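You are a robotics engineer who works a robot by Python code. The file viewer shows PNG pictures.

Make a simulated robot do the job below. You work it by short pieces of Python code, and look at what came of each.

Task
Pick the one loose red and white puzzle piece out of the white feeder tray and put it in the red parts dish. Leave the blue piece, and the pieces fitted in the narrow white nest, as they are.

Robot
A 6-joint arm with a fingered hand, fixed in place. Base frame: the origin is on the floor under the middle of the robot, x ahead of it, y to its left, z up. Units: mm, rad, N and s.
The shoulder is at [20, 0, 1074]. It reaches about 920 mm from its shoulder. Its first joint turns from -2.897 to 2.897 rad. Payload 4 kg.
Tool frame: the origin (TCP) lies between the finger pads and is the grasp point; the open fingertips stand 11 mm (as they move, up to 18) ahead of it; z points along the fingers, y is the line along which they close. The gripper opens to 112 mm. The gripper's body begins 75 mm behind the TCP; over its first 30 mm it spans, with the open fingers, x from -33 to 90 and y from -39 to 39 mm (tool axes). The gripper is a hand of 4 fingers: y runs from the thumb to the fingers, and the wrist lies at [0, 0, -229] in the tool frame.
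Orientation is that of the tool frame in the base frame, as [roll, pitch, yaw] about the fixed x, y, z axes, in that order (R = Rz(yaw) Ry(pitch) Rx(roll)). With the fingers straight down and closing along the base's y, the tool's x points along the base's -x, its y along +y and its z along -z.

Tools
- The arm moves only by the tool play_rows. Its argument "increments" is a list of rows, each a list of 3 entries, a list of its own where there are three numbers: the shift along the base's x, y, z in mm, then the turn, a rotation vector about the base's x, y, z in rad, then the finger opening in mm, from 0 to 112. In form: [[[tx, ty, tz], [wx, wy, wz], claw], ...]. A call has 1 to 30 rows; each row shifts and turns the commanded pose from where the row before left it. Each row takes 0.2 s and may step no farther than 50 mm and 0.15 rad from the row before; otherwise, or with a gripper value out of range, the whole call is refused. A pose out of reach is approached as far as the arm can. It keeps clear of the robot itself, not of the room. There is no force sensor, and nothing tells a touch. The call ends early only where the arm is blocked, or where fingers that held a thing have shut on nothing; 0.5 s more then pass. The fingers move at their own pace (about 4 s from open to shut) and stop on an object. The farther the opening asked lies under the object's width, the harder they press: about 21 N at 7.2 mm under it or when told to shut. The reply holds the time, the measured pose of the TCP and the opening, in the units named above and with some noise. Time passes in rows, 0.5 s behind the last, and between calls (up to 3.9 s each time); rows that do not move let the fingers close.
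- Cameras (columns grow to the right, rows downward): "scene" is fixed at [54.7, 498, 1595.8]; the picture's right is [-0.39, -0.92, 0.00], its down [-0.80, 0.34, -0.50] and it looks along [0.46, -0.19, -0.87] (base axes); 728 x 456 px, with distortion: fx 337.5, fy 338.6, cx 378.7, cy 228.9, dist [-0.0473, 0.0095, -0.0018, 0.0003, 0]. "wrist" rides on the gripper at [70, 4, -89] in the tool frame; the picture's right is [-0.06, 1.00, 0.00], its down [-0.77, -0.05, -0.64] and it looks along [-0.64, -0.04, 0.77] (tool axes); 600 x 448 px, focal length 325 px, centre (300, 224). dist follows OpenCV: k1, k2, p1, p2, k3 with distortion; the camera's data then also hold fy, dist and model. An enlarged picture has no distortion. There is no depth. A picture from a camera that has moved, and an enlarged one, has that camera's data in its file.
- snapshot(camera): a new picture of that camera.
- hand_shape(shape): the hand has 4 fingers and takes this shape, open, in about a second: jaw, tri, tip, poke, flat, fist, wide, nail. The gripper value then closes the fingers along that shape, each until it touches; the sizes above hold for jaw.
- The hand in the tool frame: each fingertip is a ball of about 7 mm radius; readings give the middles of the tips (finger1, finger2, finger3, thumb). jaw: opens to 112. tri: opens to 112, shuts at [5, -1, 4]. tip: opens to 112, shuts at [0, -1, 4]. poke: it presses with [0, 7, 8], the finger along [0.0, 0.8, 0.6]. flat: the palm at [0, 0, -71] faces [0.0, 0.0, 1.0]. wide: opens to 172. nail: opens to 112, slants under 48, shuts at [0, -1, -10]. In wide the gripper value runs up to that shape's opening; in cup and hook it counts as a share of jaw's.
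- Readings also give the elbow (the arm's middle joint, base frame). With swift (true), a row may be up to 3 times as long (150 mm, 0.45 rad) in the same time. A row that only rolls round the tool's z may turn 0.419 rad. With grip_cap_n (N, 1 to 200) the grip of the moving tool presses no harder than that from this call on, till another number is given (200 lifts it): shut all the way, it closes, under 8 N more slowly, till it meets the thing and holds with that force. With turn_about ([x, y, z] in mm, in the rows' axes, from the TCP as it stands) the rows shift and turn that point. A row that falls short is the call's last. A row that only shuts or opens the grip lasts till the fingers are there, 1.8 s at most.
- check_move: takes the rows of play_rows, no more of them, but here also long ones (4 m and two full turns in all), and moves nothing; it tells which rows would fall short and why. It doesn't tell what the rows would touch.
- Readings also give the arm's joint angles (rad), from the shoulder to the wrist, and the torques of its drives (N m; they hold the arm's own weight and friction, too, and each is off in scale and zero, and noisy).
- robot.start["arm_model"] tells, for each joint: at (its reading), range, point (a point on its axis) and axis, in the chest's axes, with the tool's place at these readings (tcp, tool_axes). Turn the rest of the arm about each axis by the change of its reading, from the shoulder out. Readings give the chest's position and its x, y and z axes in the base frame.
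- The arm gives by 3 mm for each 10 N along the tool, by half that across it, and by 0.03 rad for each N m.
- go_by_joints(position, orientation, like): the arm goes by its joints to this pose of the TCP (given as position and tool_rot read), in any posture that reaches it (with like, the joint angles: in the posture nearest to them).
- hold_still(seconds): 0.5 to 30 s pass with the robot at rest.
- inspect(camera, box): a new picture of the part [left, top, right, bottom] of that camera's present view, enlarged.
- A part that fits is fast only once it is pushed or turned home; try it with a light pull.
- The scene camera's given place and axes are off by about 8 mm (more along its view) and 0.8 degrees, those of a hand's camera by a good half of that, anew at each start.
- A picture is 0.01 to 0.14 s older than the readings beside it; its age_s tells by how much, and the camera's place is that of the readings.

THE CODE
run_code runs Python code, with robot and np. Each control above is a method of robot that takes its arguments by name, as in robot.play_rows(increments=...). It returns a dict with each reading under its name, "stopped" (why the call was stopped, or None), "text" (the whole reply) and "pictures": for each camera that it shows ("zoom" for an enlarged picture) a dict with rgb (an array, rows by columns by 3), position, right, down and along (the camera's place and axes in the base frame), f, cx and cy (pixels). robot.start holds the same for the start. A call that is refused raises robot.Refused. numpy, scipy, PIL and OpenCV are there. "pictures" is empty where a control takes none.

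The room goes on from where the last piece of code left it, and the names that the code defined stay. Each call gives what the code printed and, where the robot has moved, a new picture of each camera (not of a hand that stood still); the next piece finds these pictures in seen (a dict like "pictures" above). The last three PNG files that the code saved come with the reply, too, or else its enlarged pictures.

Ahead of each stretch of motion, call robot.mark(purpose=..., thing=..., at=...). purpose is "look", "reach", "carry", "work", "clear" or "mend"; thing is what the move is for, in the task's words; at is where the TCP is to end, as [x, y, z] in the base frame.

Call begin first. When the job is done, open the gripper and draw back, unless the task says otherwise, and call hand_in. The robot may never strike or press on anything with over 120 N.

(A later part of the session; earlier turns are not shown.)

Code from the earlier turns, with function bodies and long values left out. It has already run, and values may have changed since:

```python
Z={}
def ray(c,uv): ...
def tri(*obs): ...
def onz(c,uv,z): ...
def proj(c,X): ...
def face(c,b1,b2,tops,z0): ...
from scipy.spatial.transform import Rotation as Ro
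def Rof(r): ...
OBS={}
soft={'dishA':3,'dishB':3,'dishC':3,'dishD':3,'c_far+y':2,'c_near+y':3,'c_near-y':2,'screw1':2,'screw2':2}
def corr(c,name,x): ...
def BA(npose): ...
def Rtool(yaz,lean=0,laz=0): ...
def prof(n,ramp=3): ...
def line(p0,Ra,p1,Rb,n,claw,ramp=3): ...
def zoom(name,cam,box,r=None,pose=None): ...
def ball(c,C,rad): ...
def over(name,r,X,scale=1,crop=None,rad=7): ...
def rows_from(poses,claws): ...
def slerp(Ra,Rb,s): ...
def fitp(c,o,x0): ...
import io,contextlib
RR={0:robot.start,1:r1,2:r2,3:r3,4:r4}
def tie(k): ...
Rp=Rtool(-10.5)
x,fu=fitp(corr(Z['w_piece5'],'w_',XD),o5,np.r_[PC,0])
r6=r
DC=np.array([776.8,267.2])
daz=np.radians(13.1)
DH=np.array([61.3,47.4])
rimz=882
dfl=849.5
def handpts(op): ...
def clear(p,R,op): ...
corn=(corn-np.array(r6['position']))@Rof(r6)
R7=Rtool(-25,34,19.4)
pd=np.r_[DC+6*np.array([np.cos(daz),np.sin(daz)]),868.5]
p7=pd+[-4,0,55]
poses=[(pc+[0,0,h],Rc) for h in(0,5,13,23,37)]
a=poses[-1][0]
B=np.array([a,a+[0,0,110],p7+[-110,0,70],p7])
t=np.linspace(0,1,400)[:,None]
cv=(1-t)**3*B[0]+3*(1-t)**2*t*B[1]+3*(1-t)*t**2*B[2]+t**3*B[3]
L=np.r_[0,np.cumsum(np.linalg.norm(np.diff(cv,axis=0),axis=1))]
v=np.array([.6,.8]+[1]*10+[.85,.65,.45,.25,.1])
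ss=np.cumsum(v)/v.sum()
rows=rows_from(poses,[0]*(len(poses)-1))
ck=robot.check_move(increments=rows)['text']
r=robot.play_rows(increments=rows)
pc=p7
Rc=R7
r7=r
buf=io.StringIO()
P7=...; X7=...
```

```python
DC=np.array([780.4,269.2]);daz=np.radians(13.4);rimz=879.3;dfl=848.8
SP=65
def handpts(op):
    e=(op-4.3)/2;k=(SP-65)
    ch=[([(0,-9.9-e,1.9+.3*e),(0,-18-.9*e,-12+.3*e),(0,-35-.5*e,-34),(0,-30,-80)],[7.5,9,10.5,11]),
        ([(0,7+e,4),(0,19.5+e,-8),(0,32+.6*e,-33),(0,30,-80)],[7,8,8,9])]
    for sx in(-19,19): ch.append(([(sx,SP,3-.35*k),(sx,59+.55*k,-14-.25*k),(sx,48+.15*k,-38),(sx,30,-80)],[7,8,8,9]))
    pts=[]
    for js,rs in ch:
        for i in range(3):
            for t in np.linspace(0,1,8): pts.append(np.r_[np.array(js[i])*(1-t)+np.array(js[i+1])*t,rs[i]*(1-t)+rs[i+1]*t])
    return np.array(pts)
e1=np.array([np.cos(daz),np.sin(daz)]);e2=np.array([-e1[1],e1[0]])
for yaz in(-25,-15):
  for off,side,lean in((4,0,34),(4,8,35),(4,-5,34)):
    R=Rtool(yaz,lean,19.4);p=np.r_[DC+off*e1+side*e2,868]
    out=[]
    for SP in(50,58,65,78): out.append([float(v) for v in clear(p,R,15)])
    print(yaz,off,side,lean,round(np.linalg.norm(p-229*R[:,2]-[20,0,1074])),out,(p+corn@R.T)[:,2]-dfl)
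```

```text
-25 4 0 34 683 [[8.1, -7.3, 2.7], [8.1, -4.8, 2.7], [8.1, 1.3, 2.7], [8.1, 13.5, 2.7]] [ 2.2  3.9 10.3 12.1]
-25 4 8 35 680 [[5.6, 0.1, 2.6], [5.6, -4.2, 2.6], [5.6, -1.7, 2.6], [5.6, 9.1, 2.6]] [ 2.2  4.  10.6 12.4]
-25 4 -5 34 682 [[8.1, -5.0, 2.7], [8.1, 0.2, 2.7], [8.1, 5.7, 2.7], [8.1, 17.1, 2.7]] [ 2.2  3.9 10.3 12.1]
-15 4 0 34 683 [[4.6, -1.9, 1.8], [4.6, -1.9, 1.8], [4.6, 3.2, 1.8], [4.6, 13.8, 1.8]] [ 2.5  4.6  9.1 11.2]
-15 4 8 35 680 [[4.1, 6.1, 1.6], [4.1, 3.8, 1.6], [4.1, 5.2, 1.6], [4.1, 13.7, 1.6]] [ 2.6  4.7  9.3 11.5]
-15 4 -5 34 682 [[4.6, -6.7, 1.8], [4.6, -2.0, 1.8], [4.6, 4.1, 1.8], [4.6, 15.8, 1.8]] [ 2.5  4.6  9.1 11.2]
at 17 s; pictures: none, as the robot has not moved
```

```python
res=[]
for yaz in(-25,-20,-15,-10,-5,0):
 for laz in(10,19.4):
  for lean in(34,37,40):
   for off in(0,4,8,12):
    for side in(-8,0,6,12,18):
     R=Rtool(yaz,lean,laz);p=np.r_[DC+off*e1+side*e2,868.5]
     wd=np.linalg.norm(p-229*R[:,2]-[20,0,1074])
     if wd>685: continue
     out=[]
     for SP in(45,52,58,65): out.append(clear(p,R,14))
     m=np.min(out,0)
     res.append((min(m[0],m[1]),yaz,laz,lean,off,side,round(wd),m.tolist(),round(np.degrees(Ro.from_matrix(R@Rc.T).magnitude())),round(((p+corn@R.T)[:,2]-dfl).min(),1)))
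res.sort(reverse=True)
for q in res[:12]: print(q)
print()
for q in [q for q in res if q[3]<=37][:8]: print(q)
```

```text
(np.float64(6.6), -15, 10, 40, 12, 6, 675, [7.1, 6.6, 1.0], 14, np.float64(3.8))
(np.float64(5.9), -10, 19.4, 40, 12, 12, 673, [6.4, 5.9, 1.4], 16, np.float64(3.6))
(np.float64(5.9), -10, 19.4, 40, 12, 6, 673, [6.4, 5.9, 1.4], 16, np.float64(3.6))
(np.float64(5.9), -15, 19.4, 40, 12, 12, 673, [7.1, 5.9, 1.8], 12, np.float64(3.3))
(np.float64(5.8), -10, 10, 40, 12, 12, 676, [5.8, 6.5, 0.7], 19, np.float64(4.2))
(np.float64(5.8), -10, 10, 40, 12, 6, 675, [5.8, 6.5, 0.7], 19, np.float64(4.2))
(np.float64(5.6), -15, 10, 37, 8, 6, 680, [6.0, 5.6, 1.5], 13, np.float64(3.6))
(np.float64(5.3), -5, 19.4, 40, 12, 18, 674, [5.3, 5.5, 1.0], 21, np.float64(3.9))
(np.float64(5.3), -5, 19.4, 40, 12, 12, 673, [5.3, 5.5, 1.0], 21, np.float64(3.9))
(np.float64(5.3), -5, 19.4, 40, 12, 6, 673, [5.3, 5.5, 1.0], 21, np.float64(3.9))
(np.float64(5.3), -5, 19.4, 40, 12, 0, 672, [5.3, 5.5, 1.0], 21, np.float64(3.9))
(np.float64(5.1), -10, 19.4, 37, 8, 12, 679, [5.1, 5.4, 1.8], 15, np.float64(3.4))

(np.float64(5.6), -15, 10, 37, 8, 6, 680, [6.0, 5.6, 1.5], 13, np.float64(3.6))
(np.float64(5.1), -10, 19.4, 37, 8, 12, 679, [5.1, 5.4, 1.8], 15, np.float64(3.4))
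(np.float64(5.1), -10, 19.4, 37, 8, 6, 678, [5.1, 5.4, 1.8], 15, np.float64(3.4))
(np.float64(5.1), -15, 19.4, 37, 8, 12, 679, [6.5, 5.1, 2.2], 10, np.float64(3.1))
(np.float64(5.0), -15, 19.4, 34, 4, 12, 684, [5.0, 5.4, 2.6], 10, np.float64(3.0))
(np.float64(4.8), -15, 10, 37, 8, 12, 681, [4.8, 5.7, 1.5], 13, np.float64(3.6))
(np.float64(4.7), -10, 10, 37, 8, 12, 681, [4.7, 5.5, 1.2], 18, np.float64(3.9))
(np.float64(4.7), -10, 10, 37, 8, 6, 680, [4.7, 5.5, 1.2], 18, np.float64(3.9))
at 17 s; pictures: none, as the robot has not moved
```

```python
R8=Rtool(-15,39,15);p8=np.r_[DC+11*e1+7.5*e2,866.8]
ql=[0,.14,.38,.63,.83,.95,1,1,1];qz=[0,.07,.2,.38,.56,.73,.87,.96,1]
poses=[(pc+(p8-pc)*[a,a,b],slerp(Rc,R8,a)) for a,b in zip(ql,qz)]
for SP in(52,60,65): print([[float(v) for v in clear(p+[0,-1,1],R,4)] for p,R in poses[-3:]])
print((p8+[0,0,1]+corn@R8.T)[:,2]-dfl)
rows=rows_from(poses,[0]*8)
ck=robot.check_move(increments=rows)['text'];print(ck);assert 'every row is in reach' in ck
robot.mark(purpose='carry',thing='red and white puzzle piece to the red parts dish',at=p8.tolist())
r=robot.play_rows(increments=rows);print(r['text']);pc=p8;Rc=R8;r8=r;RR[8]=r
zoom('s_dish8','scene',[295,95,415,200])
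zoom('w_piece8','wrist',[190,110,390,260],r8,8)
```

```text
[[12.2, 9.5, 12.1], [9.4, 6.1, 7.0], [8.1, 5.0, 4.7]]
[[12.2, 13.2, 12.1], [9.4, 8.5, 7.0], [8.1, 6.5, 4.7]]
[[12.2, 16.4, 12.1], [9.4, 11.5, 7.0], [8.1, 9.3, 4.7]]
[ 2.8  5.4  9.4 12. ]
every row is in reach
fingertips at the last pose, as now bent (base frame): [[844.0, 276.0, 907.0], [797.0, 277.0, 868.0], [838.0, 241.0, 895.0], [783.0, 281.0, 861.0]]
clock: 18.9
position: [789.8, 278.7, 870.2]
tool_rot: [2.528, -0.321, 1.41]
opening: 3.6
shape: tip
fingertips: [[19.1, 65.9, 2.6], [-0.3, 7.1, 5.2], [-19.0, 64.4, 3.1], [0.0, -7.6, 2.2]]
joint angles: [-0.375, 1.311, 0.0, 0.688, 0.08, 0.461, 0.576]
joint torques: [0.15, -26.31, -0.71, -7.19, -0.12, -0.14, -0.01]
elbow: [379.0, 142.6, 1140.8]
joints allow a turn about the tool's z of: [2.443, -3.491]
chest position: [-1.5, 0.8, 1073.3]
chest axes: [[1.0, 0.0, 0.0001], [0.0, 1.0, 0.0], [-0.0001, 0.0, 1.0]]
s_dish8 {'position': [54.7, 498.0, 1595.8], 'right': [-0.3904, -0.9206, 0.0], 'down': [-0.799, 0.3388, -0.4968], 'along': [0.4574, -0.194, -0.8678], 'f': 1447.8, 'cx': 466.7, 'cy': 576.8, 'age_s': 0.082}
w_piece8 {'position': [749.0, 326.7, 962.7], 'right': [0.766, -0.369, 0.5264], 'down': [-0.5461, -0.8055, 0.2301], 'along': [0.3391, -0.4637, -0.8185], 'f': 969.4, 'cx': 329.9, 'cy': 340.5, 'age_s': 0.024, 'R': [[0.1519, 0.778, 0.6097], [0.9367, -0.3102, 0.1624], [0.3155, 0.5464, -0.7758]], 'pose': 8}
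at 19 s; pictures: scene, wrist, 052_zoom.png, 053_zoom.png
```

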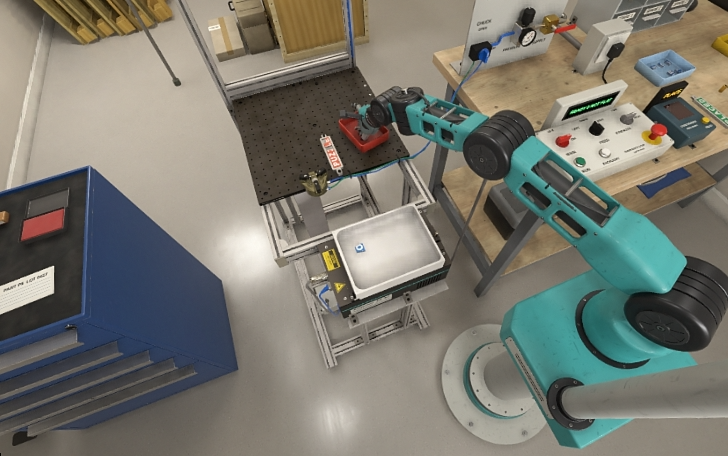

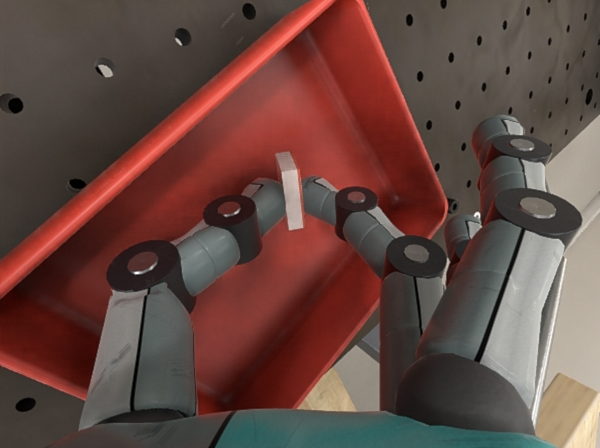

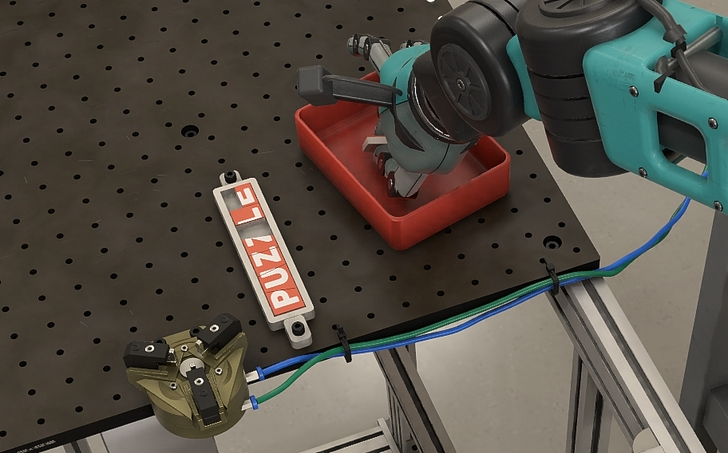

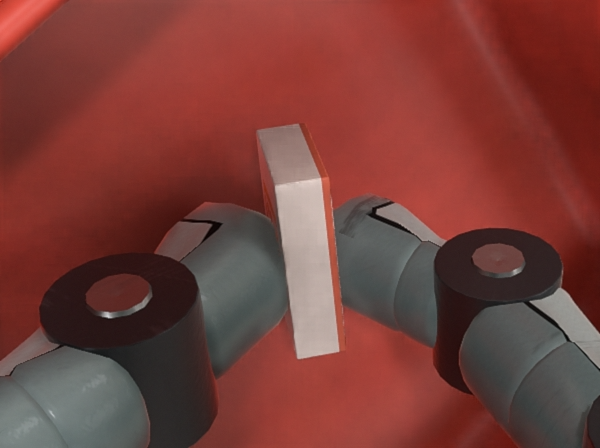

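```python
p9=pc+[-70,-15,130]
robot.mark(purpose='clear',thing='red and white puzzle piece in the red parts dish',at=p9.tolist())
rows=[[[0,0,2.5],[0,0,0],18],[[0,0,3],[0,0,0],18],[[0,0,3],[0,0,0],18]]
r=robot.play_rows(increments=rows);print(r['text']);pc=pc+[0,0,8.5];r9=r;RR[9]=r
zoom('s_dish9','scene',[295,95,415,200])
zoom('w_piece9','wrist',[190,110,390,260],r9,9)
```

```text
clock: 19.9
position: [789.9, 278.7, 875.6]
tool_rot: [2.528, -0.322, 1.41]
opening: 13.5
shape: tip
fingertips: [[19.3, 68.3, 2.0], [0.8, 13.2, 3.8], [-18.9, 68.2, 2.1], [0.4, -14.9, 2.0]]
joint angles: [-0.375, 1.299, 0.0, 0.691, 0.08, 0.471, 0.576]
joint torques: [-0.07, -28.41, -0.76, -9.13, -0.14, -0.51, -0.01]
elbow: [376.3, 141.3, 1144.1]
joints allow a turn about the tool's z of: [2.443, -3.491]
chest position: [-1.4, 0.8, 1073.3]
chest axes: [[1.0, 0.0, 0.0], [0.0, 1.0, 0.0], [0.0, 0.0, 1.0]]
s_dish9 {'position': [54.7, 498.0, 1595.8], 'right': [-0.3904, -0.9206, 0.0], 'down': [-0.799, 0.3388, -0.4968], 'along': [0.4574, -0.194, -0.8678], 'f': 1447.8, 'cx': 466.7, 'cy': 576.8, 'age_s': 0.106}
w_piece9 {'position': [750.1, 327.1, 970.8], 'right': [0.7672, -0.3687, 0.5248], 'down': [-0.5448, -0.8064, 0.23], 'along': [0.3384, -0.4624, -0.8196], 'f': 969.4, 'cx': 329.9, 'cy': 340.5, 'age_s': 0.035, 'R': [[0.1519, 0.7779, 0.6098], [0.9364, -0.3108, 0.1632], [0.3165, 0.5462, -0.7756]], 'pose': 9}
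at 20 s; pictures: scene, wrist, 056_zoom.png, 057_zoom.png
```

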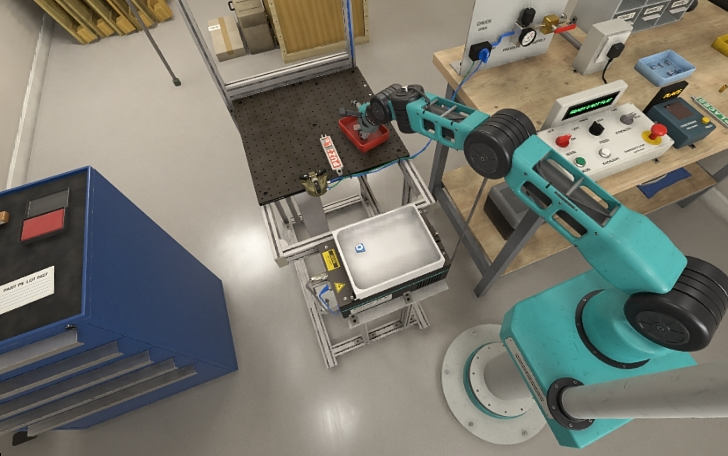

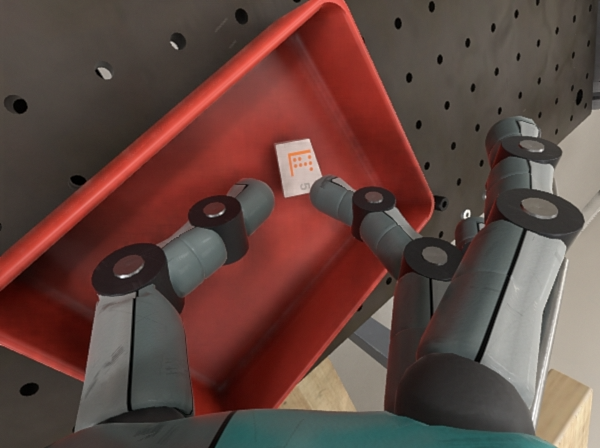

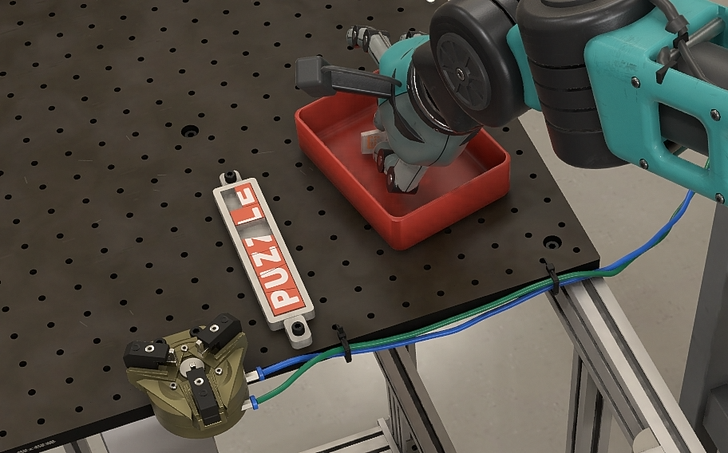

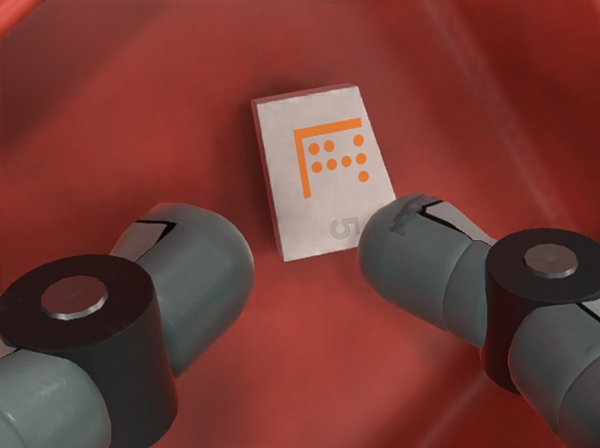

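```python
p9=pc+[-85,-18,150]
ss=np.r_[0,np.cumsum(prof(11,2))]
poses=[(pc+(p9-pc)*[s**1.5,s**1.5,s],Rc) for s in ss]
rows=rows_from(poses,[18]*2+[70]*9)
ck=robot.check_move(increments=rows)['text'];print(ck);assert 'every row is in reach' in ck
robot.mark(purpose='clear',thing='red and white puzzle piece in the red parts dish',at=p9.tolist())
r=robot.play_rows(increments=rows);print(r['text']);pc=p9
zoom('s_dishE','scene',[295,95,415,200])
zoom('s_trayE','scene',[320,195,460,305])
zoom('s_panelE','scene',[510,75,690,200])
```

```text
every row is in reach
fingertips at the last pose, as now bent (base frame): [[765.0, 254.0, 1078.0], [719.0, 256.0, 1032.0], [759.0, 218.0, 1066.0], [692.0, 266.0, 1015.0]]
clock: 22.8
position: [703.1, 259.7, 1026.2]
tool_rot: [2.528, -0.322, 1.41]
opening: 70.4
shape: tip
fingertips: [[18.9, 84.1, -8.3], [0.0, 41.0, 4.2], [-18.8, 83.3, -6.9], [0.4, -42.8, 3.5]]
joint angles: [-0.401, 0.805, 0.0, 1.269, 0.096, 0.387, 0.597]
joint torques: [-0.4, -24.74, -0.73, -9.2, -0.02, -0.47, 0.05]
elbow: [304.6, 122.1, 1315.3]
joints allow a turn about the tool's z of: [2.269, -3.491]
chest position: [-1.4, 0.8, 1073.3]
chest axes: [[1.0, 0.0, 0.0], [0.0, 1.0, 0.0], [0.0, 0.0, 1.0]]
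s_dishE {'position': [54.7, 498.0, 1595.8], 'right': [-0.3904, -0.9206, 0.0], 'down': [-0.799, 0.3388, -0.4968], 'along': [0.4574, -0.194, -0.8678], 'f': 1447.8, 'cx': 466.7, 'cy': 576.8, 'age_s': 0.059}
s_trayE {'position': [54.7, 498.0, 1595.8], 'right': [-0.3904, -0.9206, 0.0], 'down': [-0.799, 0.3388, -0.4968], 'along': [0.4574, -0.194, -0.8678], 'f': 1388.6, 'cx': 317.0, 'cy': 139.0, 'age_s': 0.059}
s_panelE {'position': [54.7, 498.0, 1595.8], 'right': [-0.3904, -0.9206, 0.0], 'down': [-0.799, 0.3388, -0.4968], 'along': [0.4574, -0.194, -0.8678], 'f': 1176.5, 'cx': -431.0, 'cy': 554.0, 'age_s': 0.059}
at 23 s; pictures: scene, wrist, 061_zoom.png, 062_zoom.png, 063_zoom.png
```

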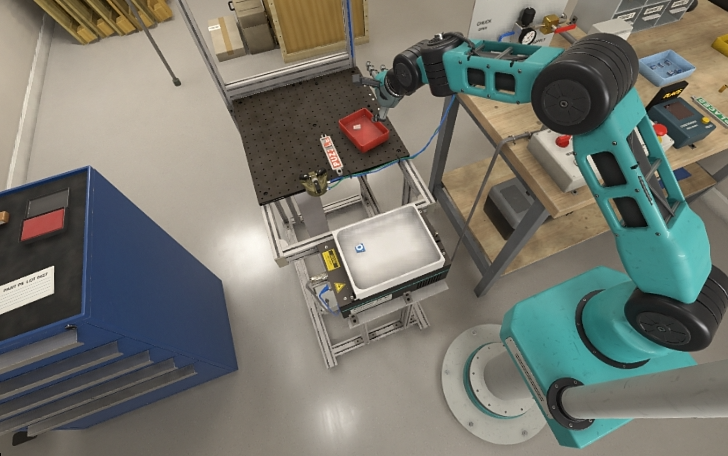

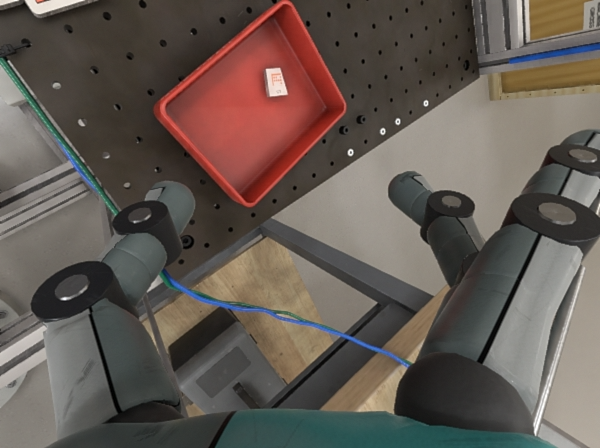

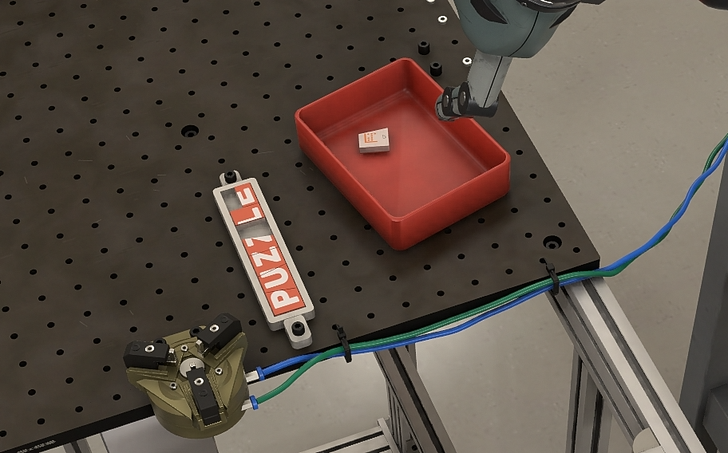

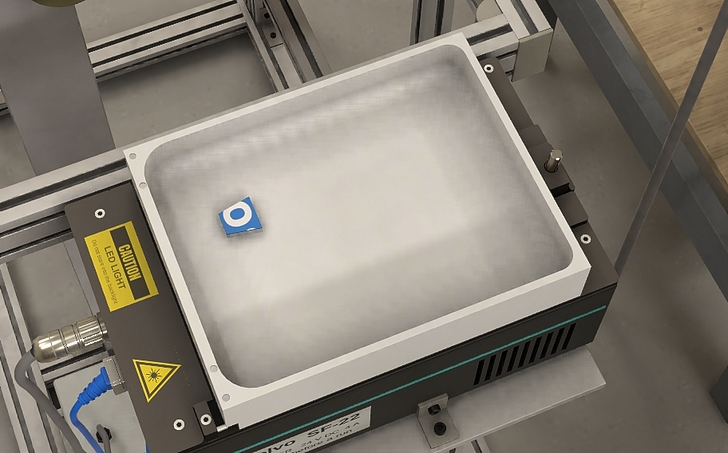

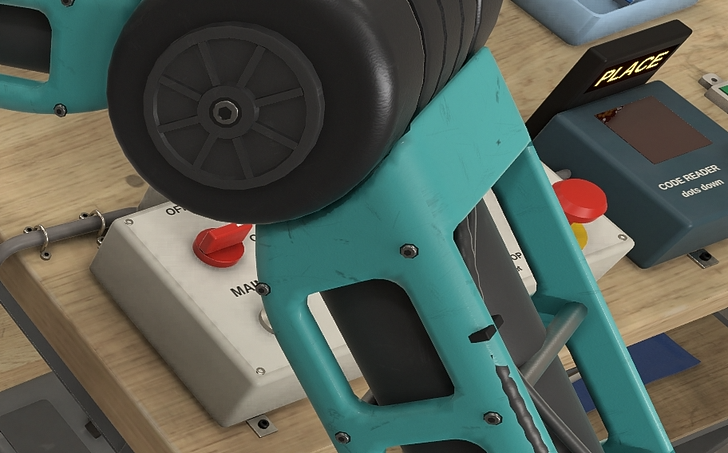

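Request:
hand_in()

```text
Handed in.
```

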